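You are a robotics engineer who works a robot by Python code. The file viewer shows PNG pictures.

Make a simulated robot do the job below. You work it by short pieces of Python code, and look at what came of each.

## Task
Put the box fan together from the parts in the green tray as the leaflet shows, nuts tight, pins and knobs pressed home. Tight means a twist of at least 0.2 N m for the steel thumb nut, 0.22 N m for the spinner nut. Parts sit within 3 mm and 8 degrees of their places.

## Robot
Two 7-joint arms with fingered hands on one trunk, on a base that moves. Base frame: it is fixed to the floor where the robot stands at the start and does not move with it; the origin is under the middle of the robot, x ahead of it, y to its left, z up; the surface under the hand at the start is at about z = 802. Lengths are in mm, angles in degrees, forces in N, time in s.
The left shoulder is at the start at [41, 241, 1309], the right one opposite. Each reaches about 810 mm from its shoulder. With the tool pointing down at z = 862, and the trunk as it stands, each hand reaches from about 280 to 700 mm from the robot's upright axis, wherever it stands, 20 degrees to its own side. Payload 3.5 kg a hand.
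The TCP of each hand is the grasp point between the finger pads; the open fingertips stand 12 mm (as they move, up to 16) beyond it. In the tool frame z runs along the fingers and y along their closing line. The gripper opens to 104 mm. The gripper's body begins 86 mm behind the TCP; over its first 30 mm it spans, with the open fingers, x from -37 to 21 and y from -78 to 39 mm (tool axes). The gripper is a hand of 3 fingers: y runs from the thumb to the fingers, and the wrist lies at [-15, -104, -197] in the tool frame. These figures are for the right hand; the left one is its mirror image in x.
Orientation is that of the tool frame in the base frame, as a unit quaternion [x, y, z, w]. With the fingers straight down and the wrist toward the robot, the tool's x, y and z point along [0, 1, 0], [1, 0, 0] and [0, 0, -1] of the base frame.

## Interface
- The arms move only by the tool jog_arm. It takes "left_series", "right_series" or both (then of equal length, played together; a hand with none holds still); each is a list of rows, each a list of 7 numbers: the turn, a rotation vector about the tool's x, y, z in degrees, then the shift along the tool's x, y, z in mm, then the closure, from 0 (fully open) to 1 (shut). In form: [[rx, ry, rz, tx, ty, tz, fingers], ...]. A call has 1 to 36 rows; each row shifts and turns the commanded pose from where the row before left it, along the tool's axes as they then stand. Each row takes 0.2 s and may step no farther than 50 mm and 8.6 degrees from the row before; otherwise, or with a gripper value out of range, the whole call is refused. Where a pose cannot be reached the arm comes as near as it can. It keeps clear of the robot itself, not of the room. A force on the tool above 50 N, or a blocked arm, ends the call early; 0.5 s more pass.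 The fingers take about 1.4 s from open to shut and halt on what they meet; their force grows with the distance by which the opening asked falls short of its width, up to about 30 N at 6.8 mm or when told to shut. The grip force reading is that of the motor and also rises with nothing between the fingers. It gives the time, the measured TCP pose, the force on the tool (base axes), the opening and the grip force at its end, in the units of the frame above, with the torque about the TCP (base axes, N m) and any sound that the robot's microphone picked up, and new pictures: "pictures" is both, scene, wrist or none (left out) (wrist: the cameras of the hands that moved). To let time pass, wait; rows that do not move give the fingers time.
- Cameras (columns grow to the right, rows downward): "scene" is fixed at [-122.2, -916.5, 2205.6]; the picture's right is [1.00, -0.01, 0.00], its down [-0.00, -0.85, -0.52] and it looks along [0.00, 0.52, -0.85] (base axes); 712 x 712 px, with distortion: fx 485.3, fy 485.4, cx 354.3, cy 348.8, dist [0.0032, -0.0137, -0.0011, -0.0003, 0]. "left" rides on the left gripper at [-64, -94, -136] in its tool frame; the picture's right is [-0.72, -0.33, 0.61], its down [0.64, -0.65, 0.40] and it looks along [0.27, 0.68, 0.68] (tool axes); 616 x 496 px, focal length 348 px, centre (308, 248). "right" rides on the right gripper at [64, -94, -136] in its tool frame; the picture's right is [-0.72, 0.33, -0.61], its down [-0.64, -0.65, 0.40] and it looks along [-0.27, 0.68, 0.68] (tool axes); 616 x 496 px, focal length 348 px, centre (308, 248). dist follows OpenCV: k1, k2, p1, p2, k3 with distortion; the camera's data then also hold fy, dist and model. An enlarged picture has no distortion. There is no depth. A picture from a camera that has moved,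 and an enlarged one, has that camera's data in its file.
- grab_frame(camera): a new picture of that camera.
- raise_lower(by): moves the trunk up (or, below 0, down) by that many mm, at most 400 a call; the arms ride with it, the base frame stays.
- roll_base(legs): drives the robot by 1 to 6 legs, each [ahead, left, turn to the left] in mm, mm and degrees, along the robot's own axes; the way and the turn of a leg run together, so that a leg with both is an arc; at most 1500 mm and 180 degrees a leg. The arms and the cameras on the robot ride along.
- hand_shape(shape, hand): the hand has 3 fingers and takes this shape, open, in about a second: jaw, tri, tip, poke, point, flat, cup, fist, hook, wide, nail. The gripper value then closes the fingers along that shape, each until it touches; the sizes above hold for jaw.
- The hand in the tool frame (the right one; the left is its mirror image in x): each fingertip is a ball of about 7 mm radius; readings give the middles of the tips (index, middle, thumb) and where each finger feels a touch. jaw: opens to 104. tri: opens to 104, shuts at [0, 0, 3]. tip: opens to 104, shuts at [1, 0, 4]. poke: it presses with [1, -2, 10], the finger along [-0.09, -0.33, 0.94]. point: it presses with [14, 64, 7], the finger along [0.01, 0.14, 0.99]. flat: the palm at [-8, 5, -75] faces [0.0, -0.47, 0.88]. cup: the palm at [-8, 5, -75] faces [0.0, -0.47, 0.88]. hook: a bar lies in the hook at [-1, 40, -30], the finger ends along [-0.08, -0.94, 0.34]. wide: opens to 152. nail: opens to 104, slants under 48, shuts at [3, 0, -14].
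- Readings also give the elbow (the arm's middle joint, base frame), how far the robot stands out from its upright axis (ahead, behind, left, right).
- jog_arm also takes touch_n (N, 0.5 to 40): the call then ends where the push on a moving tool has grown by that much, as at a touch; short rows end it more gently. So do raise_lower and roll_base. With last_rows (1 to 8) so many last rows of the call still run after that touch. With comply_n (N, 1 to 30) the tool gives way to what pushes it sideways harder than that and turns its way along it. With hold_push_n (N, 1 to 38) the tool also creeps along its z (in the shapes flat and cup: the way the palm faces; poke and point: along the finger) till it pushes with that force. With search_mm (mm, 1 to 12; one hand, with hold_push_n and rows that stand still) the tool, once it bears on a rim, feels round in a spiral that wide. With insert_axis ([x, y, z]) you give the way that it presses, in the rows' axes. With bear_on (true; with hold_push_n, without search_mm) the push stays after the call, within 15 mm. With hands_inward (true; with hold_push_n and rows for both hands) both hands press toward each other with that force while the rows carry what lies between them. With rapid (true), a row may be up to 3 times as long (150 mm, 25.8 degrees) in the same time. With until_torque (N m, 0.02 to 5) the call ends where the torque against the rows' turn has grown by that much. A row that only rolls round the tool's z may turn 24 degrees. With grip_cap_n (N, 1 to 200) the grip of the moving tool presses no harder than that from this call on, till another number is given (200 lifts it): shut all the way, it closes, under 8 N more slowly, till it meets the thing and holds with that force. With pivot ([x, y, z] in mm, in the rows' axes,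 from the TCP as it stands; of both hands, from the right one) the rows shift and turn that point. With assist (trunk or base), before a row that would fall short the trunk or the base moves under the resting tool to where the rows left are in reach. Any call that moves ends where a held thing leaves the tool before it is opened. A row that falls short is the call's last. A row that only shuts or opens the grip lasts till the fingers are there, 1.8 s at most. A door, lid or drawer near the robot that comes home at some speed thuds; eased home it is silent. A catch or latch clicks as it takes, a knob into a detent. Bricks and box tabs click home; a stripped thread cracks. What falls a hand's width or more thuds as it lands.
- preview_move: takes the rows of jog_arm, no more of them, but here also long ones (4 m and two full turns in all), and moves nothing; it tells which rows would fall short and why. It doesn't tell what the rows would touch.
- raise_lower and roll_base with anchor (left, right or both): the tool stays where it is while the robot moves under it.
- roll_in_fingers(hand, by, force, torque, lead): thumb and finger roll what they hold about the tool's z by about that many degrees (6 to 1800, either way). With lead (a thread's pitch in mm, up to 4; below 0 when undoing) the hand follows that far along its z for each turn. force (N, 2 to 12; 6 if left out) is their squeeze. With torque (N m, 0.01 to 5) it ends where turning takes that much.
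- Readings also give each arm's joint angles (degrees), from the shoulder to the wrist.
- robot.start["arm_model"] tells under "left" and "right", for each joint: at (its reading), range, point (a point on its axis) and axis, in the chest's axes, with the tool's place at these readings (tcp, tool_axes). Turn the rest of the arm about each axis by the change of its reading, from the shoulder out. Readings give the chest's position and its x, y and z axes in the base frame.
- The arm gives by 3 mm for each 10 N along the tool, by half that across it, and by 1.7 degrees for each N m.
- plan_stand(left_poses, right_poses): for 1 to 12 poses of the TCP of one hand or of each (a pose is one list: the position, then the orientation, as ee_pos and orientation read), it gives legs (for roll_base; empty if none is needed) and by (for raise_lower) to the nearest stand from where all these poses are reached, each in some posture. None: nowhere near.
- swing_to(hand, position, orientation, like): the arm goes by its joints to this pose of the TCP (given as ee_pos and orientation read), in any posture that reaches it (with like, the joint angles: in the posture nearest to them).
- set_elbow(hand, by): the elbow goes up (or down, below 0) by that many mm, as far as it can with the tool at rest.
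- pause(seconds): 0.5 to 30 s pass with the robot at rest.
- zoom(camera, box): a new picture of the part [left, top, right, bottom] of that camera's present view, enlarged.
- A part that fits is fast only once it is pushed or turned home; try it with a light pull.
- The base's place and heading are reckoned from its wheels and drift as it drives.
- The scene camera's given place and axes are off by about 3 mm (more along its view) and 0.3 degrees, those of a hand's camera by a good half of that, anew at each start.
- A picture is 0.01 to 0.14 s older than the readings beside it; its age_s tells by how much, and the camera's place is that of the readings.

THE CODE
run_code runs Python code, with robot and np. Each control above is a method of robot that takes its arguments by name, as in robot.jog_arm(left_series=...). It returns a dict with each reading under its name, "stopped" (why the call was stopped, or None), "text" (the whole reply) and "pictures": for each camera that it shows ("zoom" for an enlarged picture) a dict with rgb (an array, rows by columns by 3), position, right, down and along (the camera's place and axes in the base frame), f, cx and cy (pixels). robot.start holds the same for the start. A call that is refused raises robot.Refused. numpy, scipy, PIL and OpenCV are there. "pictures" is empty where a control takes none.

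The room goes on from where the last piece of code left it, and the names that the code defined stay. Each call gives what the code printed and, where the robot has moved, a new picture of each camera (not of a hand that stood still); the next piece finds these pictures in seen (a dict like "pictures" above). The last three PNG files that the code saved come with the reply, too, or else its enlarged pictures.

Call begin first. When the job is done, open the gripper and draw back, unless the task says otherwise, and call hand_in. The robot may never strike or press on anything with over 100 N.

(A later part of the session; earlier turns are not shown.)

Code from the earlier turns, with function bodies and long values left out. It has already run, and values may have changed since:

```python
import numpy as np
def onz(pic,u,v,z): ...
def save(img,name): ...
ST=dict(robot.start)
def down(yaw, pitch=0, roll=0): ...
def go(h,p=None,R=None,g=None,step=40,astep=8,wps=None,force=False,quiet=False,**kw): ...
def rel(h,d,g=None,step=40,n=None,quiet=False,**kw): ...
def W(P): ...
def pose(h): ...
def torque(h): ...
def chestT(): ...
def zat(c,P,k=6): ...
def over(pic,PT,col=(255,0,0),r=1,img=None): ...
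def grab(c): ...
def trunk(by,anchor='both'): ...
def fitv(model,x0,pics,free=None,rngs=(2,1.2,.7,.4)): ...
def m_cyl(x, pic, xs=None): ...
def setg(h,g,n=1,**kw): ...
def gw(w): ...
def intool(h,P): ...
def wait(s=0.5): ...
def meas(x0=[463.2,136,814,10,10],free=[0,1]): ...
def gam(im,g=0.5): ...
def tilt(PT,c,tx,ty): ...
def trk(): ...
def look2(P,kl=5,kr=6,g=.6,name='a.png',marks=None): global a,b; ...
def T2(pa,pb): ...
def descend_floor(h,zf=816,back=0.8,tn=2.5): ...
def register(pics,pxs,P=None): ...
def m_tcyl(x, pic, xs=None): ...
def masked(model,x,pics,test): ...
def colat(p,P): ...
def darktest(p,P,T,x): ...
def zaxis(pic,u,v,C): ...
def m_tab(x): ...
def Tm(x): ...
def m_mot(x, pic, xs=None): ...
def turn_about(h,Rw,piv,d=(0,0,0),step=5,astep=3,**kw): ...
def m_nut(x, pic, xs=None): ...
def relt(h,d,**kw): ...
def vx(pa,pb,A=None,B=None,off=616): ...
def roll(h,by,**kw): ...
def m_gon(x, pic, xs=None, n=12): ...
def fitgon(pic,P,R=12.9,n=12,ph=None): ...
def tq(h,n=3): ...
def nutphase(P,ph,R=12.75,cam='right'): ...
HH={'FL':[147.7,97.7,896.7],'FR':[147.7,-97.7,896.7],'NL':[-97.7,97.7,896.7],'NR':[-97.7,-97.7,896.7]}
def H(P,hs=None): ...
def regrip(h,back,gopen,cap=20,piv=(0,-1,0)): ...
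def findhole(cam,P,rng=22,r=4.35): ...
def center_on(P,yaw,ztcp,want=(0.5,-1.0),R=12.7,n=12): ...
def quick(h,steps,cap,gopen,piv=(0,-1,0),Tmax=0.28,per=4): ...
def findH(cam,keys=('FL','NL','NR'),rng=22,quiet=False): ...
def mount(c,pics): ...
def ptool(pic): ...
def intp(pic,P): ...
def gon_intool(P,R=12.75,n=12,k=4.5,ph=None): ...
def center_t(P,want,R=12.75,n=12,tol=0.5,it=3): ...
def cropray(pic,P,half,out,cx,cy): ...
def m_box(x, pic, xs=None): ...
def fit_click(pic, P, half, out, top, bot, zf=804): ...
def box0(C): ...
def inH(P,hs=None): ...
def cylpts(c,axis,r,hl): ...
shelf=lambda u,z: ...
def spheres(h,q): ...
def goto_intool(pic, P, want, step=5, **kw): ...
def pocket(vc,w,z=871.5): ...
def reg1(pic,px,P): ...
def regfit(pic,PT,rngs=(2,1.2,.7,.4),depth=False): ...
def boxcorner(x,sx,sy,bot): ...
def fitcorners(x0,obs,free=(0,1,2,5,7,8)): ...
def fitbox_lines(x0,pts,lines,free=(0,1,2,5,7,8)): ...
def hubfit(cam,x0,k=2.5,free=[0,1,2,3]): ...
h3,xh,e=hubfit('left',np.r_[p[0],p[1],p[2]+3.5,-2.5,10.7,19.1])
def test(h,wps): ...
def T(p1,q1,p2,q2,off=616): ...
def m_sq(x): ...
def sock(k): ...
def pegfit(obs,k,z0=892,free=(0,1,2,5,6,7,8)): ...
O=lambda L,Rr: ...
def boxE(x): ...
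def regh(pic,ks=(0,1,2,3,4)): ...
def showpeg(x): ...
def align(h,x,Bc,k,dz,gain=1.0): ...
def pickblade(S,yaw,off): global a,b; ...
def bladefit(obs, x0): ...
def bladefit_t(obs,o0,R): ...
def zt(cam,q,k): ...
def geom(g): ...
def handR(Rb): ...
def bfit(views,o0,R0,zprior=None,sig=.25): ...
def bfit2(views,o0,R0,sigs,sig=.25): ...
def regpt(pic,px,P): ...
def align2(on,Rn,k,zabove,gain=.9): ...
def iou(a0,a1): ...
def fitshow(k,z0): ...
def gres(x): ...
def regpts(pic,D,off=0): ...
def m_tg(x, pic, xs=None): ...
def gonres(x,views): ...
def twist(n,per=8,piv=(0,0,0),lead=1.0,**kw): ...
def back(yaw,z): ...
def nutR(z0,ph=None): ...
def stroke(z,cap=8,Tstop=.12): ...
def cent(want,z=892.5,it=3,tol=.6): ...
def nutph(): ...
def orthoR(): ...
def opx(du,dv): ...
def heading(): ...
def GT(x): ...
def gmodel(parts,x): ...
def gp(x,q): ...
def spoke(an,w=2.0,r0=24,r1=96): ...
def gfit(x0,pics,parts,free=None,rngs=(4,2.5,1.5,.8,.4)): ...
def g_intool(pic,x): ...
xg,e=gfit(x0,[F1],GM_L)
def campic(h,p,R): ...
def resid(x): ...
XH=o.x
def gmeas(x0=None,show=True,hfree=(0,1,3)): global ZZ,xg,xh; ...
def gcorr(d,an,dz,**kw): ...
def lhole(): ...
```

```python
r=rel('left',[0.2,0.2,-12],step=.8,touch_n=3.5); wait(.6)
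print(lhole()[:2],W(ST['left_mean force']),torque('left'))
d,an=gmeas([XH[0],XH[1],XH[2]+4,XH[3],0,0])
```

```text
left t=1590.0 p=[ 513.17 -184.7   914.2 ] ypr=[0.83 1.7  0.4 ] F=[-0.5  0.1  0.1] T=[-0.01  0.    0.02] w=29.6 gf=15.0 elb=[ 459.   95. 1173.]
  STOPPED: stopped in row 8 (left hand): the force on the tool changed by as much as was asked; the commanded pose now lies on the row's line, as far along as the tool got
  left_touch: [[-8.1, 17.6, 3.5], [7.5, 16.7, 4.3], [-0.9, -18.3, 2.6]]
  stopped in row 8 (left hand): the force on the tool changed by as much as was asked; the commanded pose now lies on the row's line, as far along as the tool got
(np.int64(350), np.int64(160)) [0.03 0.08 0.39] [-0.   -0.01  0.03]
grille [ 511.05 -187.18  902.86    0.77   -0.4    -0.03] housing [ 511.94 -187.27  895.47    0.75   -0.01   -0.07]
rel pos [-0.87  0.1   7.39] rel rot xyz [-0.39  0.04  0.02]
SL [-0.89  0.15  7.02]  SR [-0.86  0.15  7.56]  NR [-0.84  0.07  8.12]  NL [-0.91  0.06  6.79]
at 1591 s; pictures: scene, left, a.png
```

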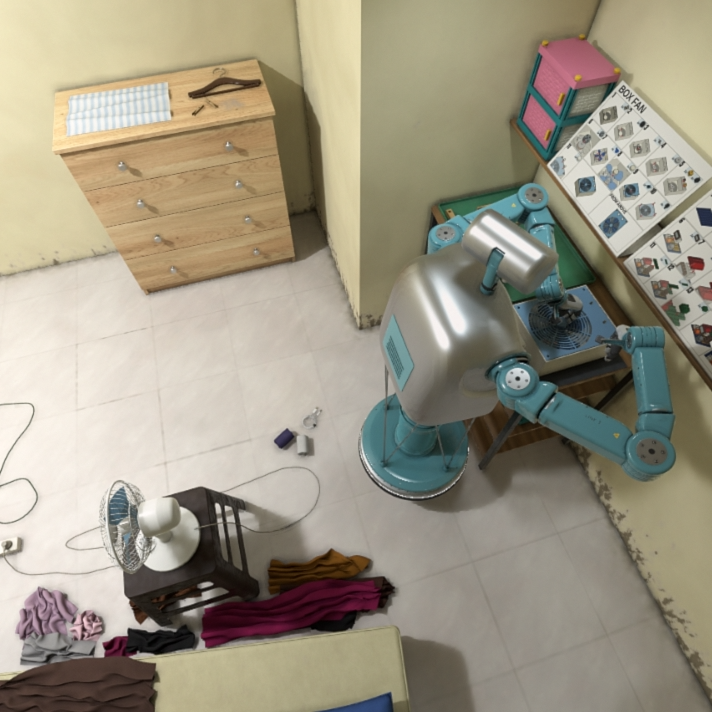

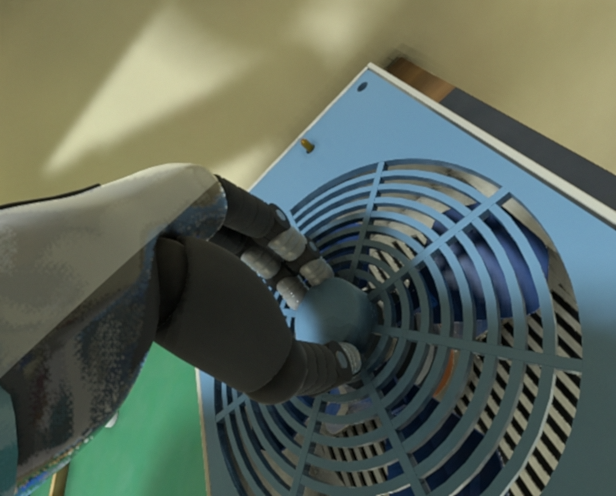

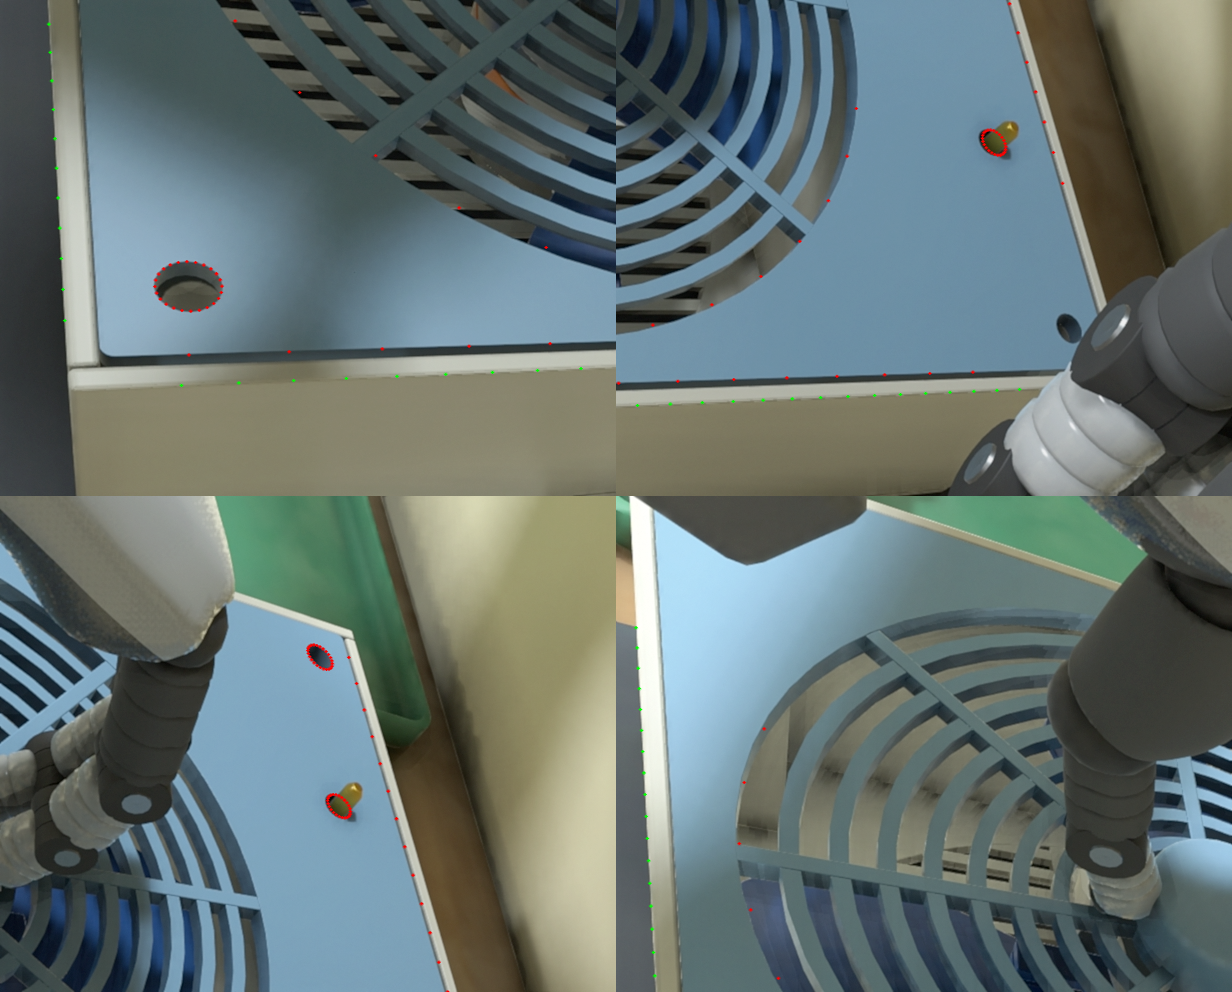

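```python
Rh,th=GT(xh)
Zc=[zat('right',gp(xh,q),k) for q,k in (([-103,-103,4],10),([153,103,4],12),([-103,103,4],10))]+[zat('left',gp(xh,[153,-103,4])+[1,2,1],10)]
ims=[gam(z['rgb'],.8) for z in Zc]
save(np.vstack([np.hstack(ims[:2]),np.hstack(ims[2:])]),'a.png')
```

```text
at 1591 s; pictures: a.png
```

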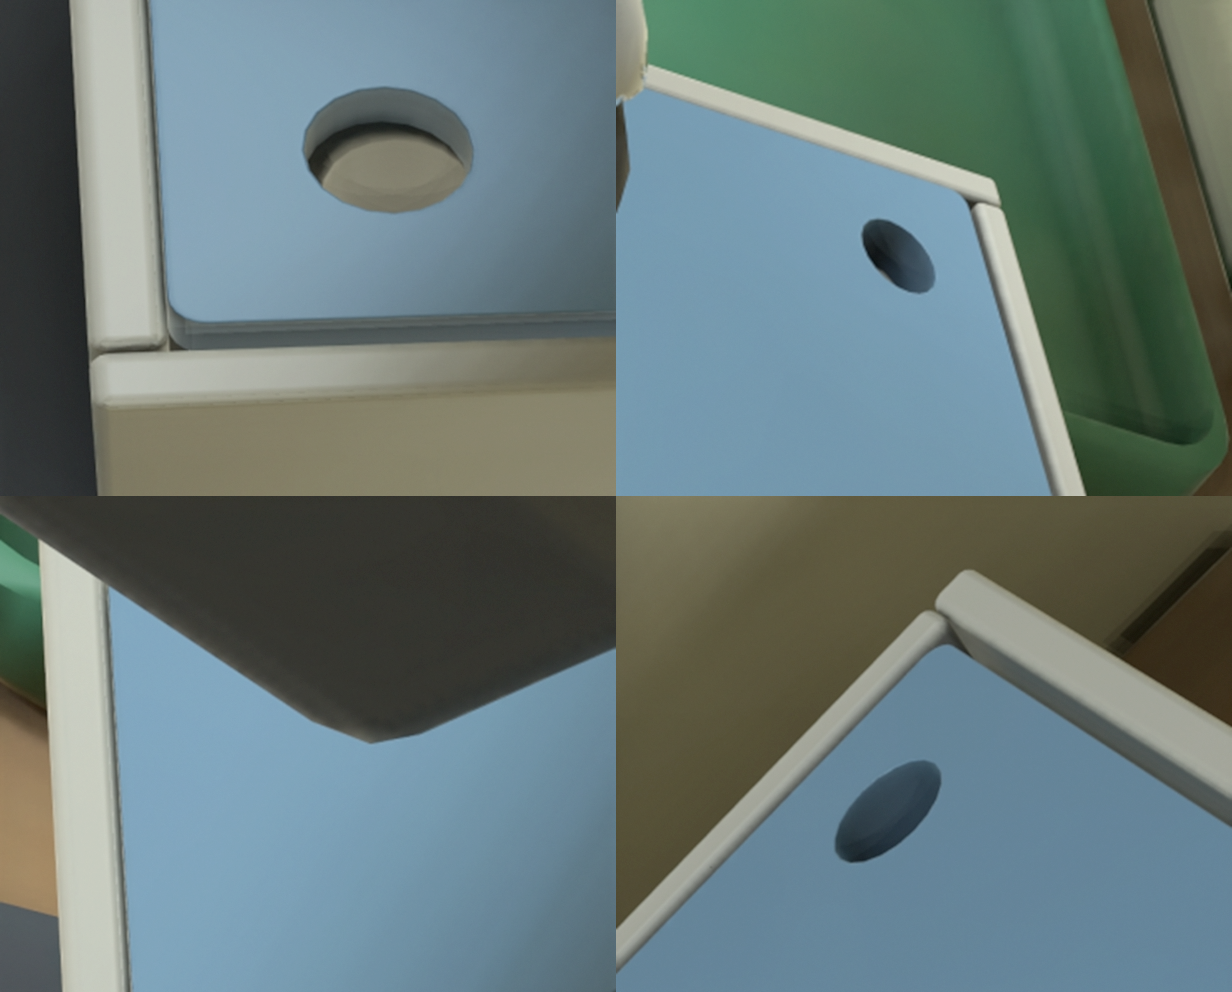

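```python
z0=pose('left')[0][2]
r=rel('left',[0,0,-4],step=.5,touch_n=5); wait(.6)
print(z0,pose('left')[0],W(ST['left_mean force']),torque('left'))
Zc2=[zat('right',gp(xh,q),k) for q,k in (([-103,-103,4],10),([153,103,4],12))]
save(np.hstack([gam(z['rgb'],.8) for z in Zc2]),'a.png')
```

```text
left t=1592.7 p=[ 513.74 -184.87  914.6 ] ypr=[0.83 1.7  0.4 ] F=[0.5 0.1 1.5] T=[-0.02  0.05  0.01] w=29.6 gf=15.5 elb=[ 457.   94. 1172.]
  STOPPED: stopped in row 8 (left hand): the force on the tool changed by as much as was asked; the commanded pose now lies on the row's line, as far along as the tool got
  left_touch: [[-7.6, 18.4, 3.6], [6.9, 17.0, 3.9], [-1.4, -18.6, 3.5]]
  stopped in row 8 (left hand): the force on the tool changed by as much as was asked; the commanded pose now lies on the row's line, as far along as the tool got
914.2000000000003 [ 513.65 -184.84  914.6 ] [ 0.42 -0.29  1.3 ] [0.02 0.01 0.  ]
at 1593 s; pictures: scene, a.png
```

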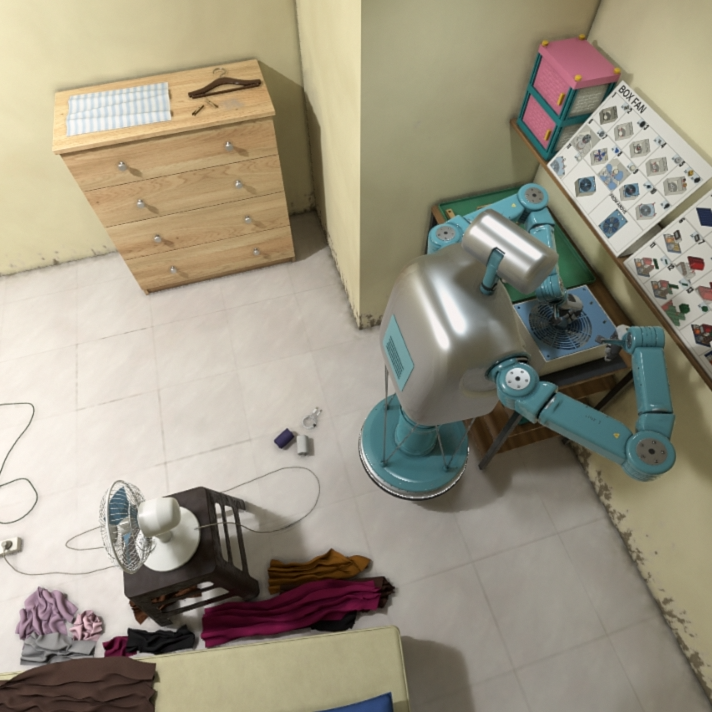

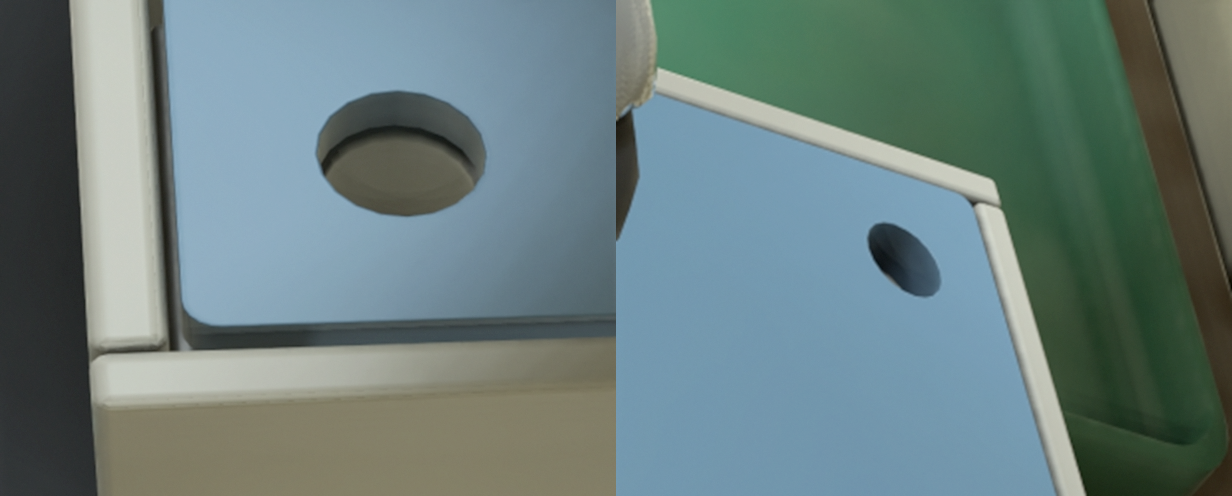

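```python
rel('left',[0,-0.4,0.4],step=.5,quiet=True)
setg('left',0.66); setg('left',0.55)
r=rel('left',[0,0,25],step=3,touch_n=3)
r=rel('left',[-20,30,35],step=15); wait(.6)
d,an=gmeas([XH[0],XH[1],XH[2]+4,XH[3],0,0],show=False)
Zc=[zat('right',gp(xh,q),k) for q,k in (([-103,-103,4],10),([153,103,4],12),([-103,103,4],10))]+[zat('left',gp(xh,[153,-103,4])+[1,2,1],10)]
ims=[gam(z['rgb'],.8) for z in Zc]
save(np.vstack([np.hstack(ims[:2]),np.hstack(ims[2:])]),'a.png')
```

```text
w 35.2 gf 0.0 tips [[-9.3, 25.3, 3.7], [9.6, 23.9, 3.6], [-0.3, -26.7, 3.3]] {'left_mean force': [-0.11, 0.66, -0.77], 'right_mean force': [0.07, -0.14, -0.06]}
w 44.8 gf 0.2 tips [[-9.4, 29.7, 3.9], [9.4, 30.7, 4.0], [-0.1, -30.3, 2.6]] {'left_mean force': [-0.12, 0.02, -0.22], 'right_mean force': [0.34, 0.21, 0.07]}
left t=1597.5 p=[ 512.96 -185.79  940.8 ] ypr=[0.09 1.56 0.6 ] F=[0.1 0.1 0.6] T=[ 0.02  0.05 -0.02] w=44.8 gf=0.1 elb=[ 453.  100. 1184.]
left t=1598.7 p=[ 491.66 -155.23  976.4 ] ypr=[0.09 1.65 0.67] F=[ 0.   0.4 -0.4] T=[-0.01  0.02 -0.03] w=44.5 gf=0.0 elb=[ 441.  128. 1206.]
grille [ 511.21 -188.55  902.43    0.67   -0.16   -0.2 ] housing [ 511.85 -187.2   895.47    0.76   -0.01   -0.07]
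rel pos [-0.65 -1.34  6.96] rel rot xyz [-0.15 -0.13 -0.1 ]
SL [-0.58 -1.58  7.16]  SR [-0.72 -1.58  7.38]  NR [-0.82 -1.17  6.99]  NL [-0.48 -1.17  6.48]
at 1599 s; pictures: scene, left, a.png
```

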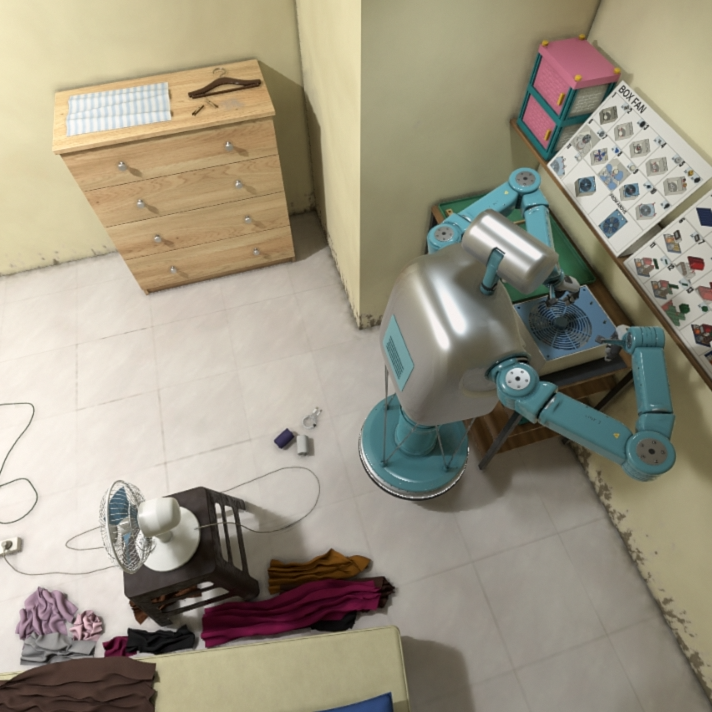

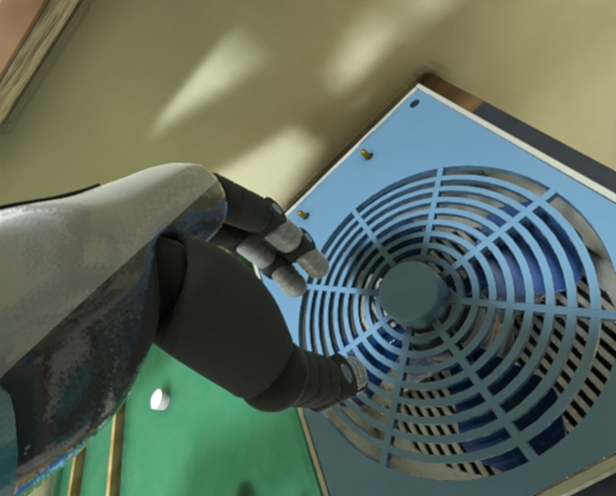

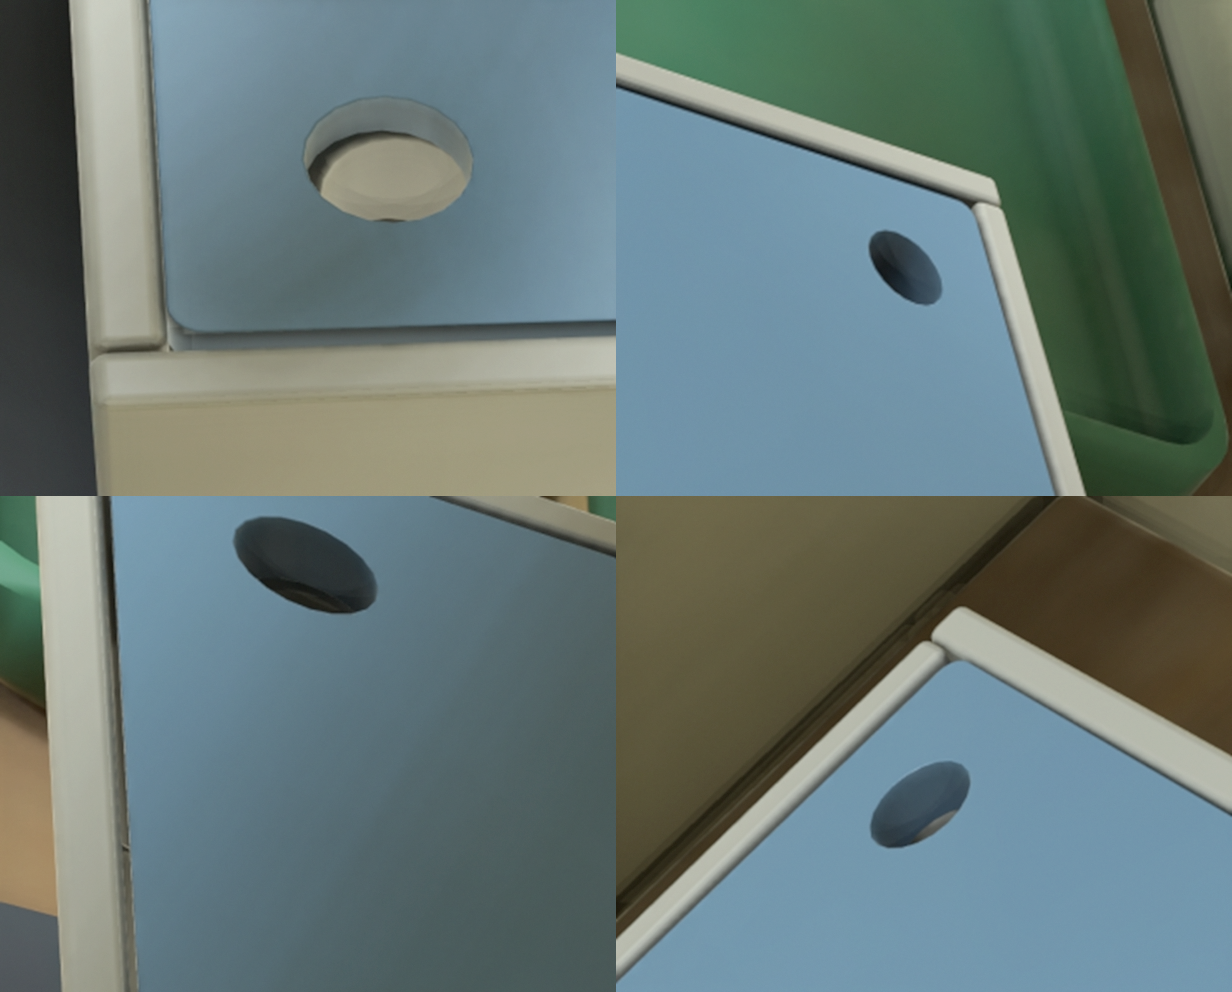

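```python
GTOP=901.8
for P,yw in (([450,60,960],90),([450,90,940],60),([440,100,930],0),([450,120,940],-60),([450,120,940],-90)):
    test('left',[([480,-50,990],down(0)),(P,down(yw))])
print(chestT()[0])
```

```text
[450  60 960] [90. -0.  0.] (82, 'cam', 'shelf', 13) 11.6 [ 119.   47. -109.  131.   93. -114.  170.] left hand would fall short: row 1, 2, 3 (row 1: joint 4 at its end (1 is at the shoulder); short by 10.0 mm and 0.0 degrees; another posture of the ar
[450  90 940] [60. -0.  0.] (102, 'knuck', 'shelf', 2) 20.2 [ 123.   56. -119.  142.   72. -105.  144.] left hand would fall short: row 1, 2, 3, 4 (row 1: joint 4 at its end (1 is at the shoulder); short by 10.0 mm and 0.0 degrees; the last pose is in re
[440 100 930] [ 0. -0.  0.] (102, 'knuck', 'shelf', 2) 36.7 [ 138.   93. -131.  142.   64.  -67.   54.] left hand would fall short: row 1, 2, 3 (row 1: joint 4 at its end (1 is at the shoulder); short by 10.0 mm and 0.0 degrees; the last pose is in reach
[450 120 940] [-60.  -0.   0.] (102, 'knuck', 'shelf', 2) 18.1 [ 122.   97. -113.  127.  107.  -59.  -35.] left hand would fall short: row 1, 2, 3, 4 (row 1: joint 4 at its end (1 is at the shoulder); short by 10.0 mm and 0.0 degrees; another posture of the
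[450 120 940] [-90.  -0.   0.] (102, 'knuck', 'shelf', 2) 15.6 [ 118.   87. -111.  115.  124.  -70.  -68.] left hand would fall short: row 1, 2, 3, 4 (row 1: joint 4 at its end (1 is at the shoulder); short by 10.0 mm and 0.0 degrees; another posture of the
[ 136.3  -206.36 1153.7 ]
at 1599 s; pictures: scene
```

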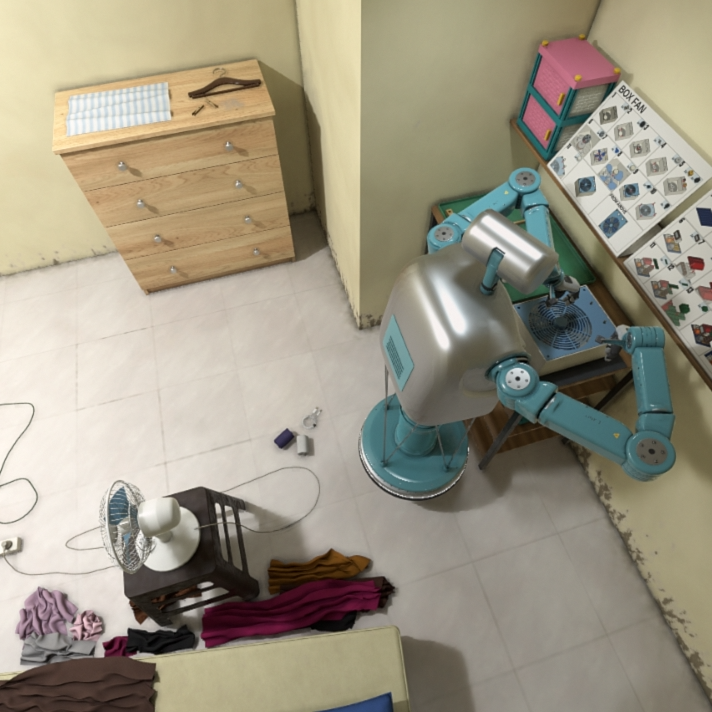

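```python
trunk(90)
for P,yw in (([431,66,840],0),([431,66,840],-45),([431,66,840],-90),([431,66,840],60),([431,25,840],-60),([431,148,840],-60)):
    test('left',[([520,-60,970],down(0)),([490,40,920],down(yw/2)),(np.array(P)+[0,0,40],down(yw)),(P,down(yw))])
```

```text
left t=1601.4 p=[ 492.44 -156.5   975.8 ] ypr=[0.35 1.47 0.53] F=[-0.  -0.1  0.3] T=[ 0.02  0.01 -0.05] w=44.5 gf=0.1 elb=[ 424.  120. 1250.]
right t=1601.4 p=[ 505.64 -385.09 1029.7 ] ypr=[44.89 -4.67 -0.26] F=[ 0.   0.7 -0.4] T=[0.02 0.02 0.03] w=10.0 gf=0.0 elb=[ 304. -690. 1261.]
chest [ 108.58 -205.8  1242.8 ]
[431  66 840] [ 0. -0.  0.] (65, 'knuck', 'table', 8) 0.0 [  85.   68. -130.  133.    5.  -60.  103.] every row is in reach
left fingertips at the last pose, as now bent (base frame): [[427.0, 184.0, 837.0], [423.0, 201.0, 837.0], [366.0, 176.0, 838.0]
[431  66 840] [-45.  -0.   0.] (65, 'knuck', 'table', 9) 0.2 [  96.   74. -137.  122.   32.  -18.   38.] every row is in reach
left fingertips at the last pose, as now bent (base frame): [[418.0, 162.0, 837.0], [427.0, 177.0, 837.0], [369.0, 199.0, 838.0]
[431  66 840] [-90.  -0.   0.] (65, 'knuck', 'table', 15) 0.2 [  95.   66. -130.  105.  127.  -33.  -85.] every row is in reach
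left fingertips at the last pose, as now bent (base frame): [[396.0, 153.0, 837.0], [413.0, 157.0, 837.0], [387.0, 214.0, 839.0]
[431  66 840] [60. -0.  0.] (51, 'cam', 'housing', 11) 0.0 [  79.   46. -118.  126.   37. -100.  153.] every row is in reach
left fingertips at the last pose, as now bent (base frame): [[412.0, 211.0, 838.0], [395.0, 216.0, 838.0], [388.0, 154.0, 838.0]
[431  25 840] [-60.  -0.   0.] (65, 'knuck', 'table', 11) 0.2 [  98.   65. -138.  120.   52.  -14.   14.] every row is in reach
left fingertips at the last pose, as now bent (base frame): [[423.0, 117.0, 837.0], [436.0, 130.0, 837.0], [385.0, 166.0, 838.0]
[431 148 840] [-60.  -0.   0.] (65, 'knuck', 'table', 11) 0.2 [ 104.   81. -142.  107.  126.  -22.  -71.] every row is in reach
left fingertips at the last pose, as now bent (base frame): [[389.0, 235.0, 838.0], [402.0, 248.0, 838.0], [351.0, 284.0, 839.0]
at 1601 s; pictures: scene
```

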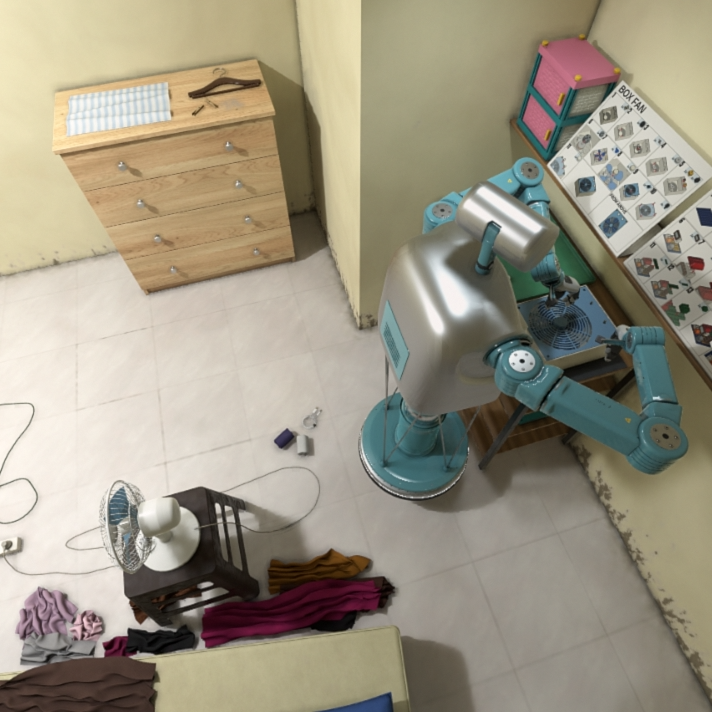

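```python
go('left',wps=[([520,-60,970],down(0)),([490,60,930],down(0)),([440,120,885],down(0))])
wait(.6)
P0=grab('left'); Zp=[zat('left',[431,v,830],6) for v in (107,66)]
save(np.hstack([gam(z['rgb'],.6) for z in Zp]),'a.png')
for k in ('FL','FR','NL','NR'):
    P=H(HH[k]); 
    for yw in (0,-30):
        test('left',[([480,60,940],down(0)),([520,-100,950],down(yw)),([P[0],P[1],945],down(yw)),([P[0],P[1],915],down(yw))])
```

```text
left t=1603.9 p=[439.01 124.1  886.5 ] ypr=[-0.22  0.21  0.3 ] F=[ 0.2 -0.4  0.2] T=[ 0.    0.   -0.02] w=44.5 gf=0.1 elb=[ 186.  330. 1222.]
[659. -84. 915.] [ 0. -0.  0.] (5, 'flange', 'shelf', 8) 0.2 [  94.   28. -112.   90.   48.  -56.   83.] every row is in reach
left fingertips at the last pose, as now bent (base frame): [[690.0, 100.0, 911.0], [686.0, 117.0, 910.0], [629.0, 91.0, 912.0]]
[659. -84. 915.] [-30.  -0.   0.] (-9, 'flange', 'shelf', 8) 0.2 [ 100.   30. -122.   86.   67.  -29.   46.] every row is in reach
left fingertips at the last pose, as now bent (base frame): [[686.0, 84.0, 911.0], [691.0, 101.0, 911.0], [629.0, 107.0, 912.0]]
[ 662. -279.  915.] [ 0. -0.  0.] (2, 'flange', 'shelf', 10) 0.1 [  88.   -7. -107.   58.   53.  -62.   82.] every row is in reach
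left fingertips at the last pose, as now bent (base frame): [[747.0, -87.0, 911.0], [743.0, -69.0, 911.0], [686.0, -95.0, 912.0]
[ 662. -279.  915.] [-30.  -0.   0.] (-11, 'flange', 'shelf', 10) 0.3 [  93.   -0. -113.   62.   68.  -40.   51.] every row is in reach
left fingertips at the last pose, as now bent (base frame): [[743.0, -103.0, 911.0], [748.0, -85.0, 911.0], [686.0, -79.0, 912.0
[413. -87. 915.] [ 0. -0.  0.] (102, 'body', 'shelf', 5) 23.5 [  90.   34. -120.  142.   27.  -92.  119.] left hand would fall short: row 4 (row 4: joint 4 at its end (1 is at the shoulder); short by 5.0 mm and 0.0 degrees; another posture of the arm reach
[413. -87. 915.] [-30.  -0.   0.] (96, 'body', 'shelf', 5) 25.2 [  97.   46. -126.  142.   21.  -63.   90.] left hand would fall short: row 4 (row 4: joint 4 at its end (1 is at the shoulder); short by 6.0 mm and 0.0 degrees; another posture of the arm reach
[ 416. -283.  915.] [ 0. -0.  0.] (102, 'body', 'shelf', 5) 0.0 [  87.   -5. -109.  112.   43.  -96.  123.] every row is in reach
left fingertips at the last pose, as now bent (base frame): [[513.0, -159.0, 911.0], [509.0, -141.0, 911.0], [452.0, -167.0, 912
[ 416. -283.  915.] [-30.  -0.   0.] (96, 'body', 'shelf', 5) 0.0 [  90.    5. -112.  118.   35.  -76.   99.] every row is in reach
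left fingertips at the last pose, as now bent (base frame): [[508.0, -175.0, 911.0], [514.0, -157.0, 911.0], [451.0, -151.0, 912
at 1604 s; pictures: scene, left, a.png
```

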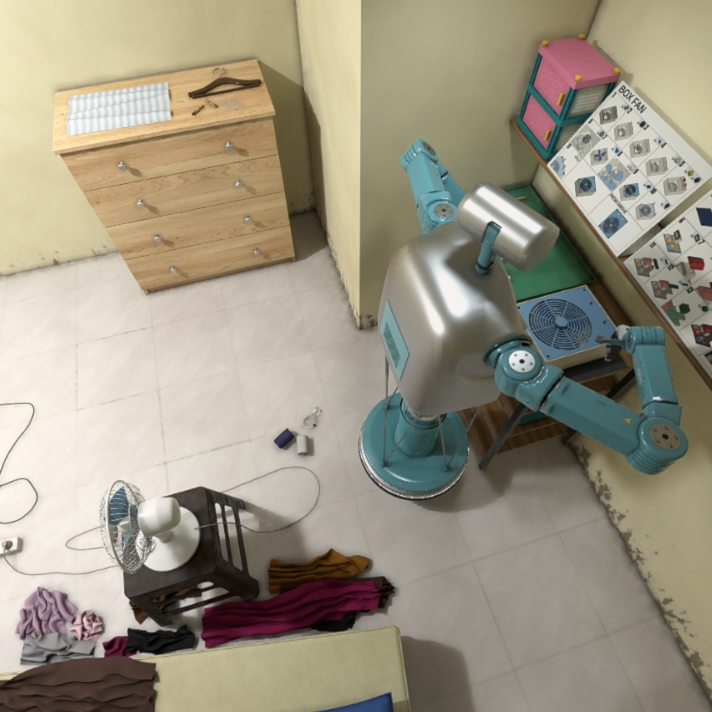

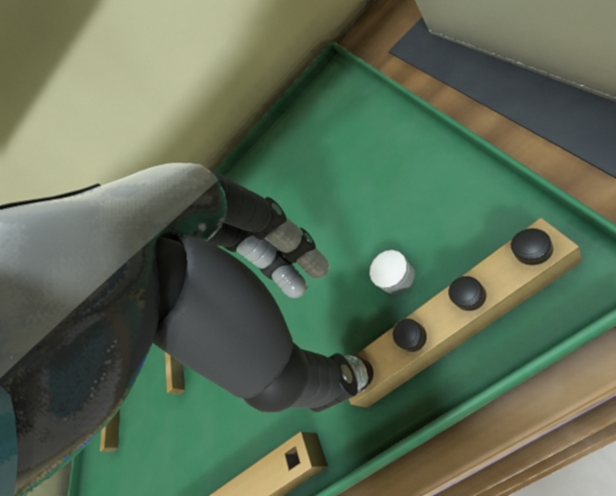

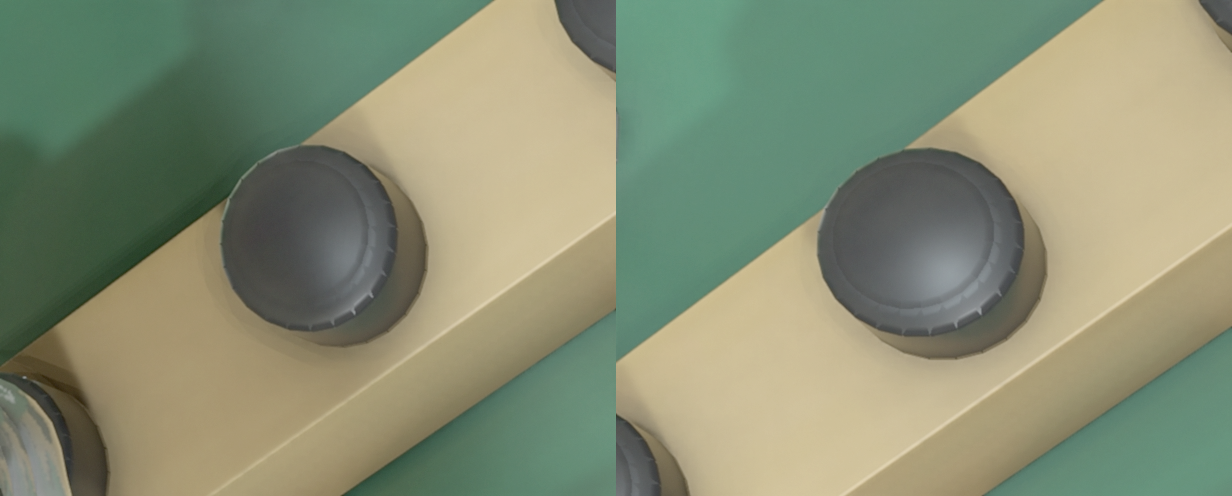

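```python
Pq=[zat('left',[431,v,830],6) for v in (107,66,25)]
go('left',[455,190,875],down(-25),step=20)
wait(.6)
Pr=[zat('left',[431,v,830],6) for v in (107,66,25,148)]
save(np.vstack([np.hstack([gam(z['rgb'],.6) for z in Pr[:2]]),np.hstack([gam(z['rgb'],.6) for z in Pr[2:]])]),'a.png')
print([z['position'].round(1) for z in (Pq[0],Pr[0])])
```

```text
left t=1605.8 p=[457.06 189.56 874.7 ] ypr=[-24.76   0.09  -0.07] F=[ 0.3 -0.3 -0.5] T=[-0.01  0.    0.01] w=44.5 gf=0.1 elb=[ 150.  333. 1224.]
[array([ 343.6,   60.3, 1021.9]), array([ 344.7,  172.9, 1010.9])]
at 1606 s; pictures: scene, left, a.png
```

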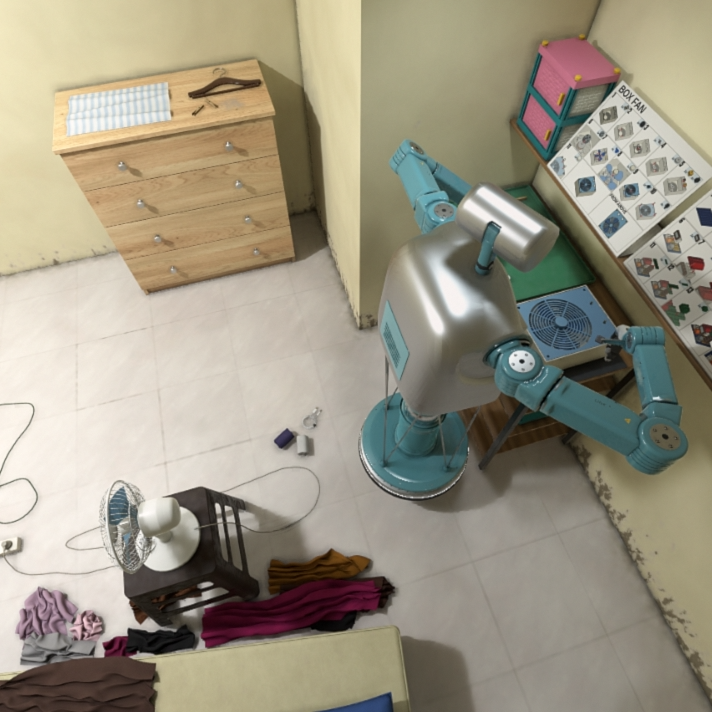

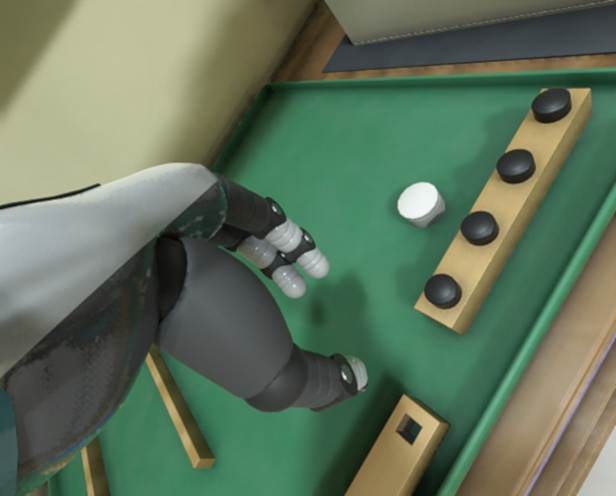

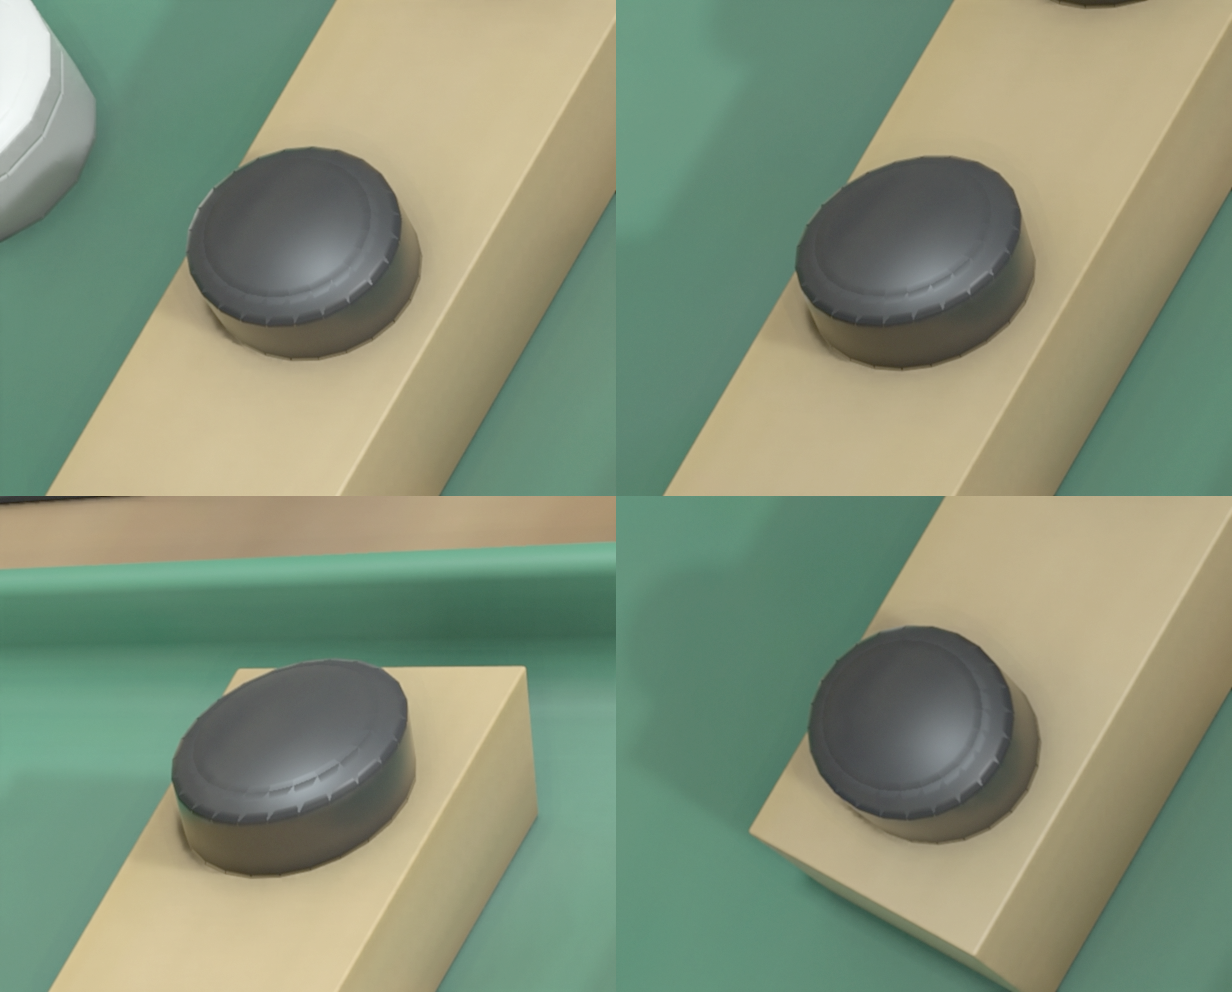

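```python
PINS={}
ims=[]
for i,v in enumerate((107,66,25)):
    x,e=fitv(m_cyl,[431,v,829,9,7],[Pq[i],Pr[i]],None,(2.5,1.5,1,.6,.4)); print(v,x.round(2),round(e,2)); PINS[v]=x
    ims.append(over(Pr[i],m_cyl(x,Pr[i]),img=gam(Pr[i]['rgb'],.6)))
x,e=fitv(m_cyl,[431,148,PINS[107][2],9,PINS[107][4]],[Pr[3]],[0,1],(2.5,1.5,1,.6,.4)); print(148,x.round(2)); PINS[148]=x
ims.append(over(Pr[3],m_cyl(x,Pr[3]),img=gam(Pr[3]['rgb'],.6)))
save(np.vstack([np.hstack(ims[:2]),np.hstack(ims[2:])]),'a.png')
zb=x[2]-x[4]
print([onz(Pr[3],*p,zb).round(1) for p in ((750-616,831-496),(975-616,953-496))],[onz(Pr[2],*p,zb).round(1) for p in ((239,669-496),(525,666-496))])
```

```text
107 [433.04 106.21 829.97   9.12   7.48] 0.08
66 [431.54  65.99 830.73   9.02   7.39] 0.04
25 [431.36  25.83 830.95   9.02   7.45] 0.05
148 [433.1  146.87 829.97   9.     7.48]
[array([445. , 161.8, 822.5]), array([421. , 161.8, 822.5])] [array([444.6,  10.2, 822.5]), array([420.6,  10.2, 822.5])]
at 1606 s; pictures: a.png
```

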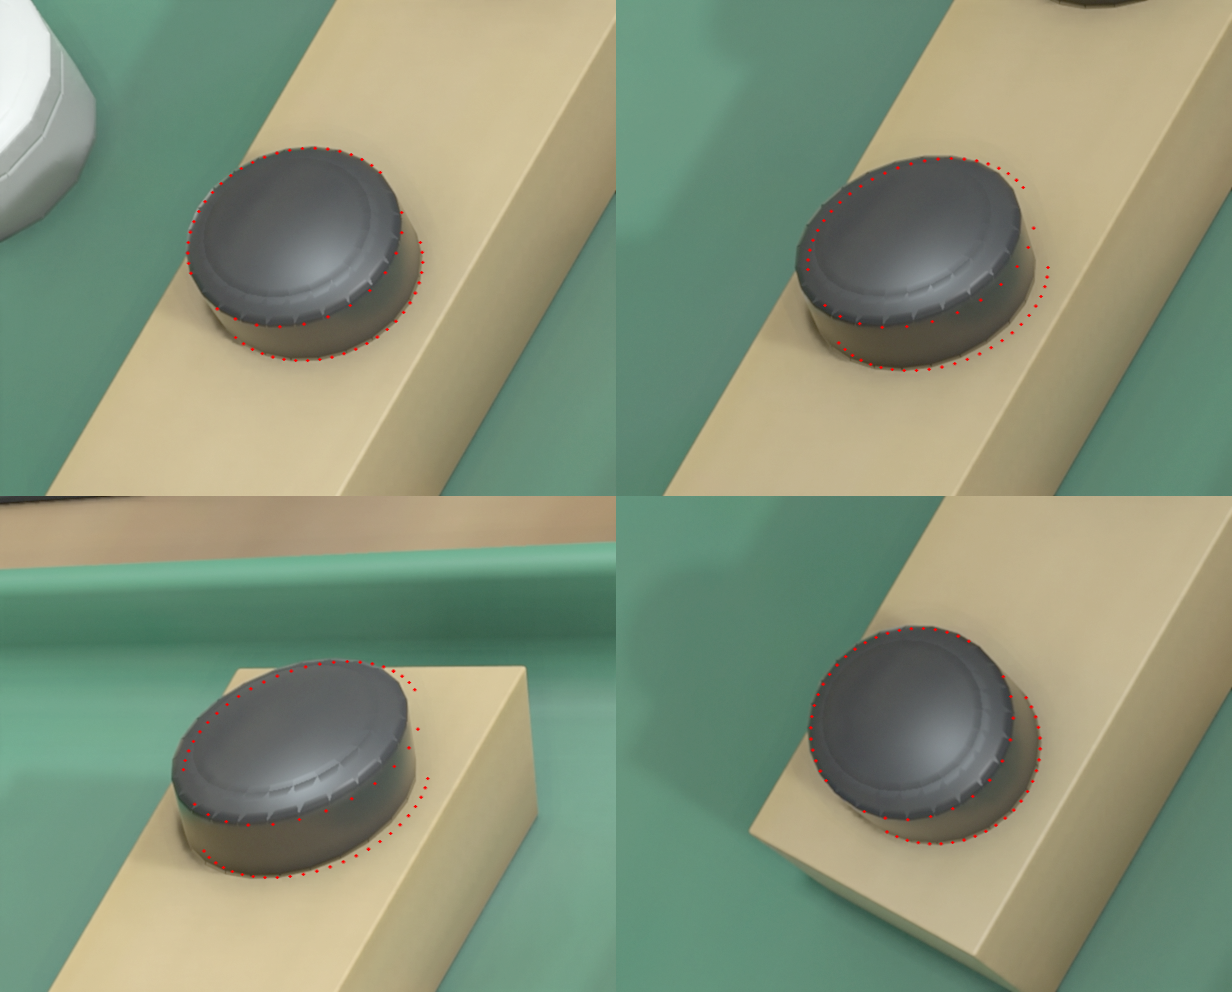

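```python
RP=down(0,3)
def seepin(P,z=830.3,k=5,show=True):
    pic=zat('left',[P[0],P[1],z-3],k)
    x,e=fitv(m_cyl,[P[0],P[1],z,9.03,7.45],[pic],[0,1],(3,2,1.2,.7,.4))
    p,R=ptool(pic)
    print('pin',x[:3].round(2),round(e,2),'minus TCP',(x[:3]-p).round(2))
    if show: save(over(pic,m_cyl(x,pic),img=gam(pic['rgb'],.6)),'a.png')
    return x[:3]-p
setg('left',0.68,grip_cap_n=6)
go('left',wps=[([440,60,875],RP),([432,25.5,855],RP)],step=20)
wait(.6); d=seepin([432,25.5]); print(ST['left_fingertips'])
```

```text
w 32.2 gf 0.0 tips [[-9.4, 23.7, 4.5], [8.8, 22.8, 4.6], [-0.5, -22.0, 3.3]] {'left_mean force': [-0.1, -0.09, -0.09], 'right_mean force': [-0.07, -0.37, -0.1]}
left t=1609.9 p=[430.08  22.94 855.6 ] ypr=[-0.06  2.84 -0.15] F=[-0.3 -0.   0.7] T=[-0.02  0.01 -0.01] w=33.6 gf=0.0 elb=[ 289.  289. 1172.]
pin [432.88  27.44 830.3 ] 0.07 minus TCP [  0.76   4.01 -26.56]
[[-9.3, 23.9, 4.2], [7.4, 23.9, 3.8], [-0.8, -24.5, 3.0]]
at 1611 s; pictures: scene, left, a.png
```

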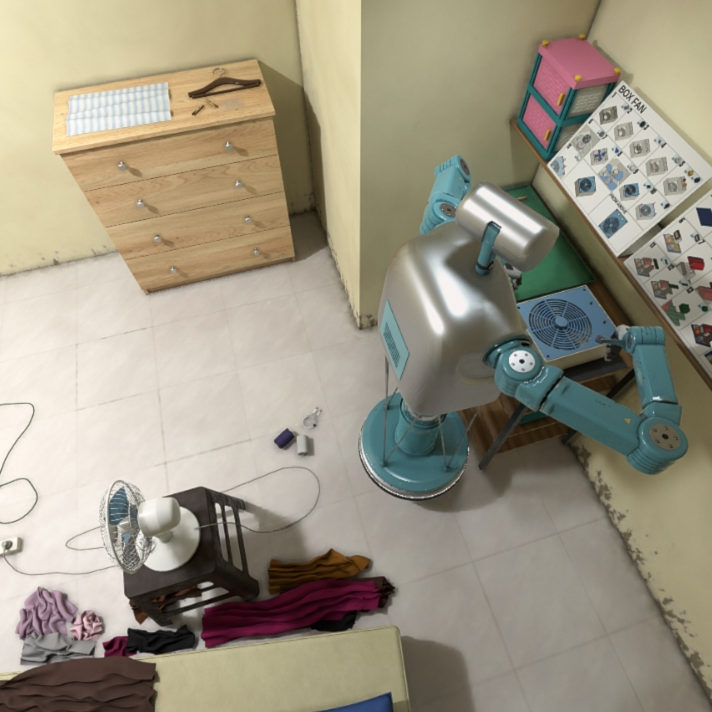

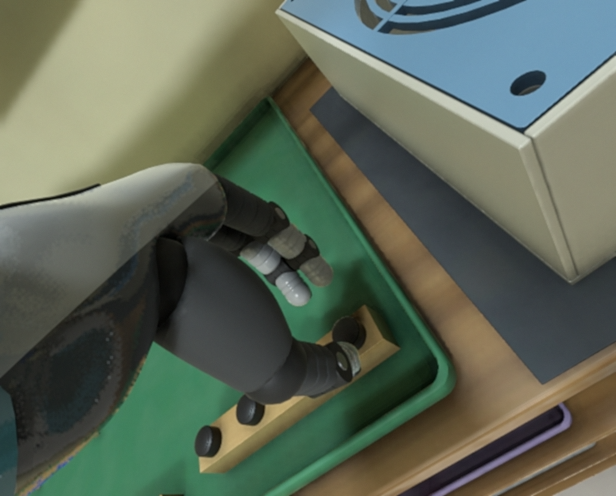

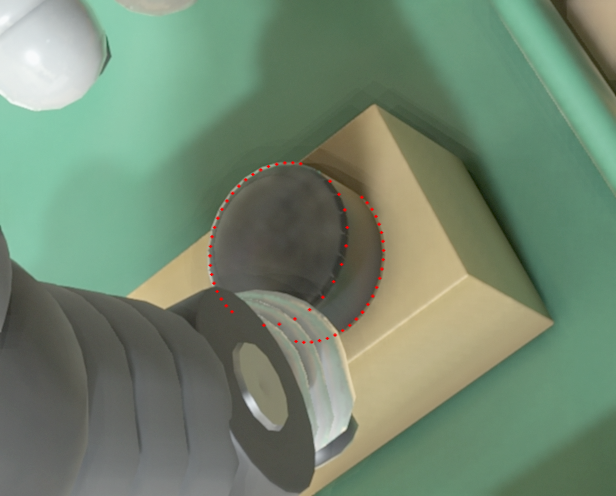

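```python
rel('left',[0.8,3.5,-14],step=4,quiet=True); wait(.6); d=seepin([432.5,26.5],show=False)
z=pose('left')[0][2]
r=rel('left',[d[0],d[1],833.2-z],step=1.5,touch_n=2); wait(.6); d=seepin([432.5,26.5]); print(ST['left_fingertips'])
```

```text
pin [432.35  26.95 830.3 ] 0.07 minus TCP [ -0.25  -0.22 -10.75]
left t=1613.9 p=[430.64  27.78 833.2 ] ypr=[-0.06  2.84 -0.15] F=[0.4 0.3 0.3] T=[ 0.01 -0.01  0.02] w=33.6 gf=0.1 elb=[ 288.  287. 1162.]
pin [432.11  26.86 830.3 ] 0.06 minus TCP [-0.24 -0.05 -3.6 ]
[[-9.3, 23.9, 4.2], [7.4, 23.9, 3.8], [-0.8, -24.5, 3.0]]
at 1615 s; pictures: scene, left, a.png
```

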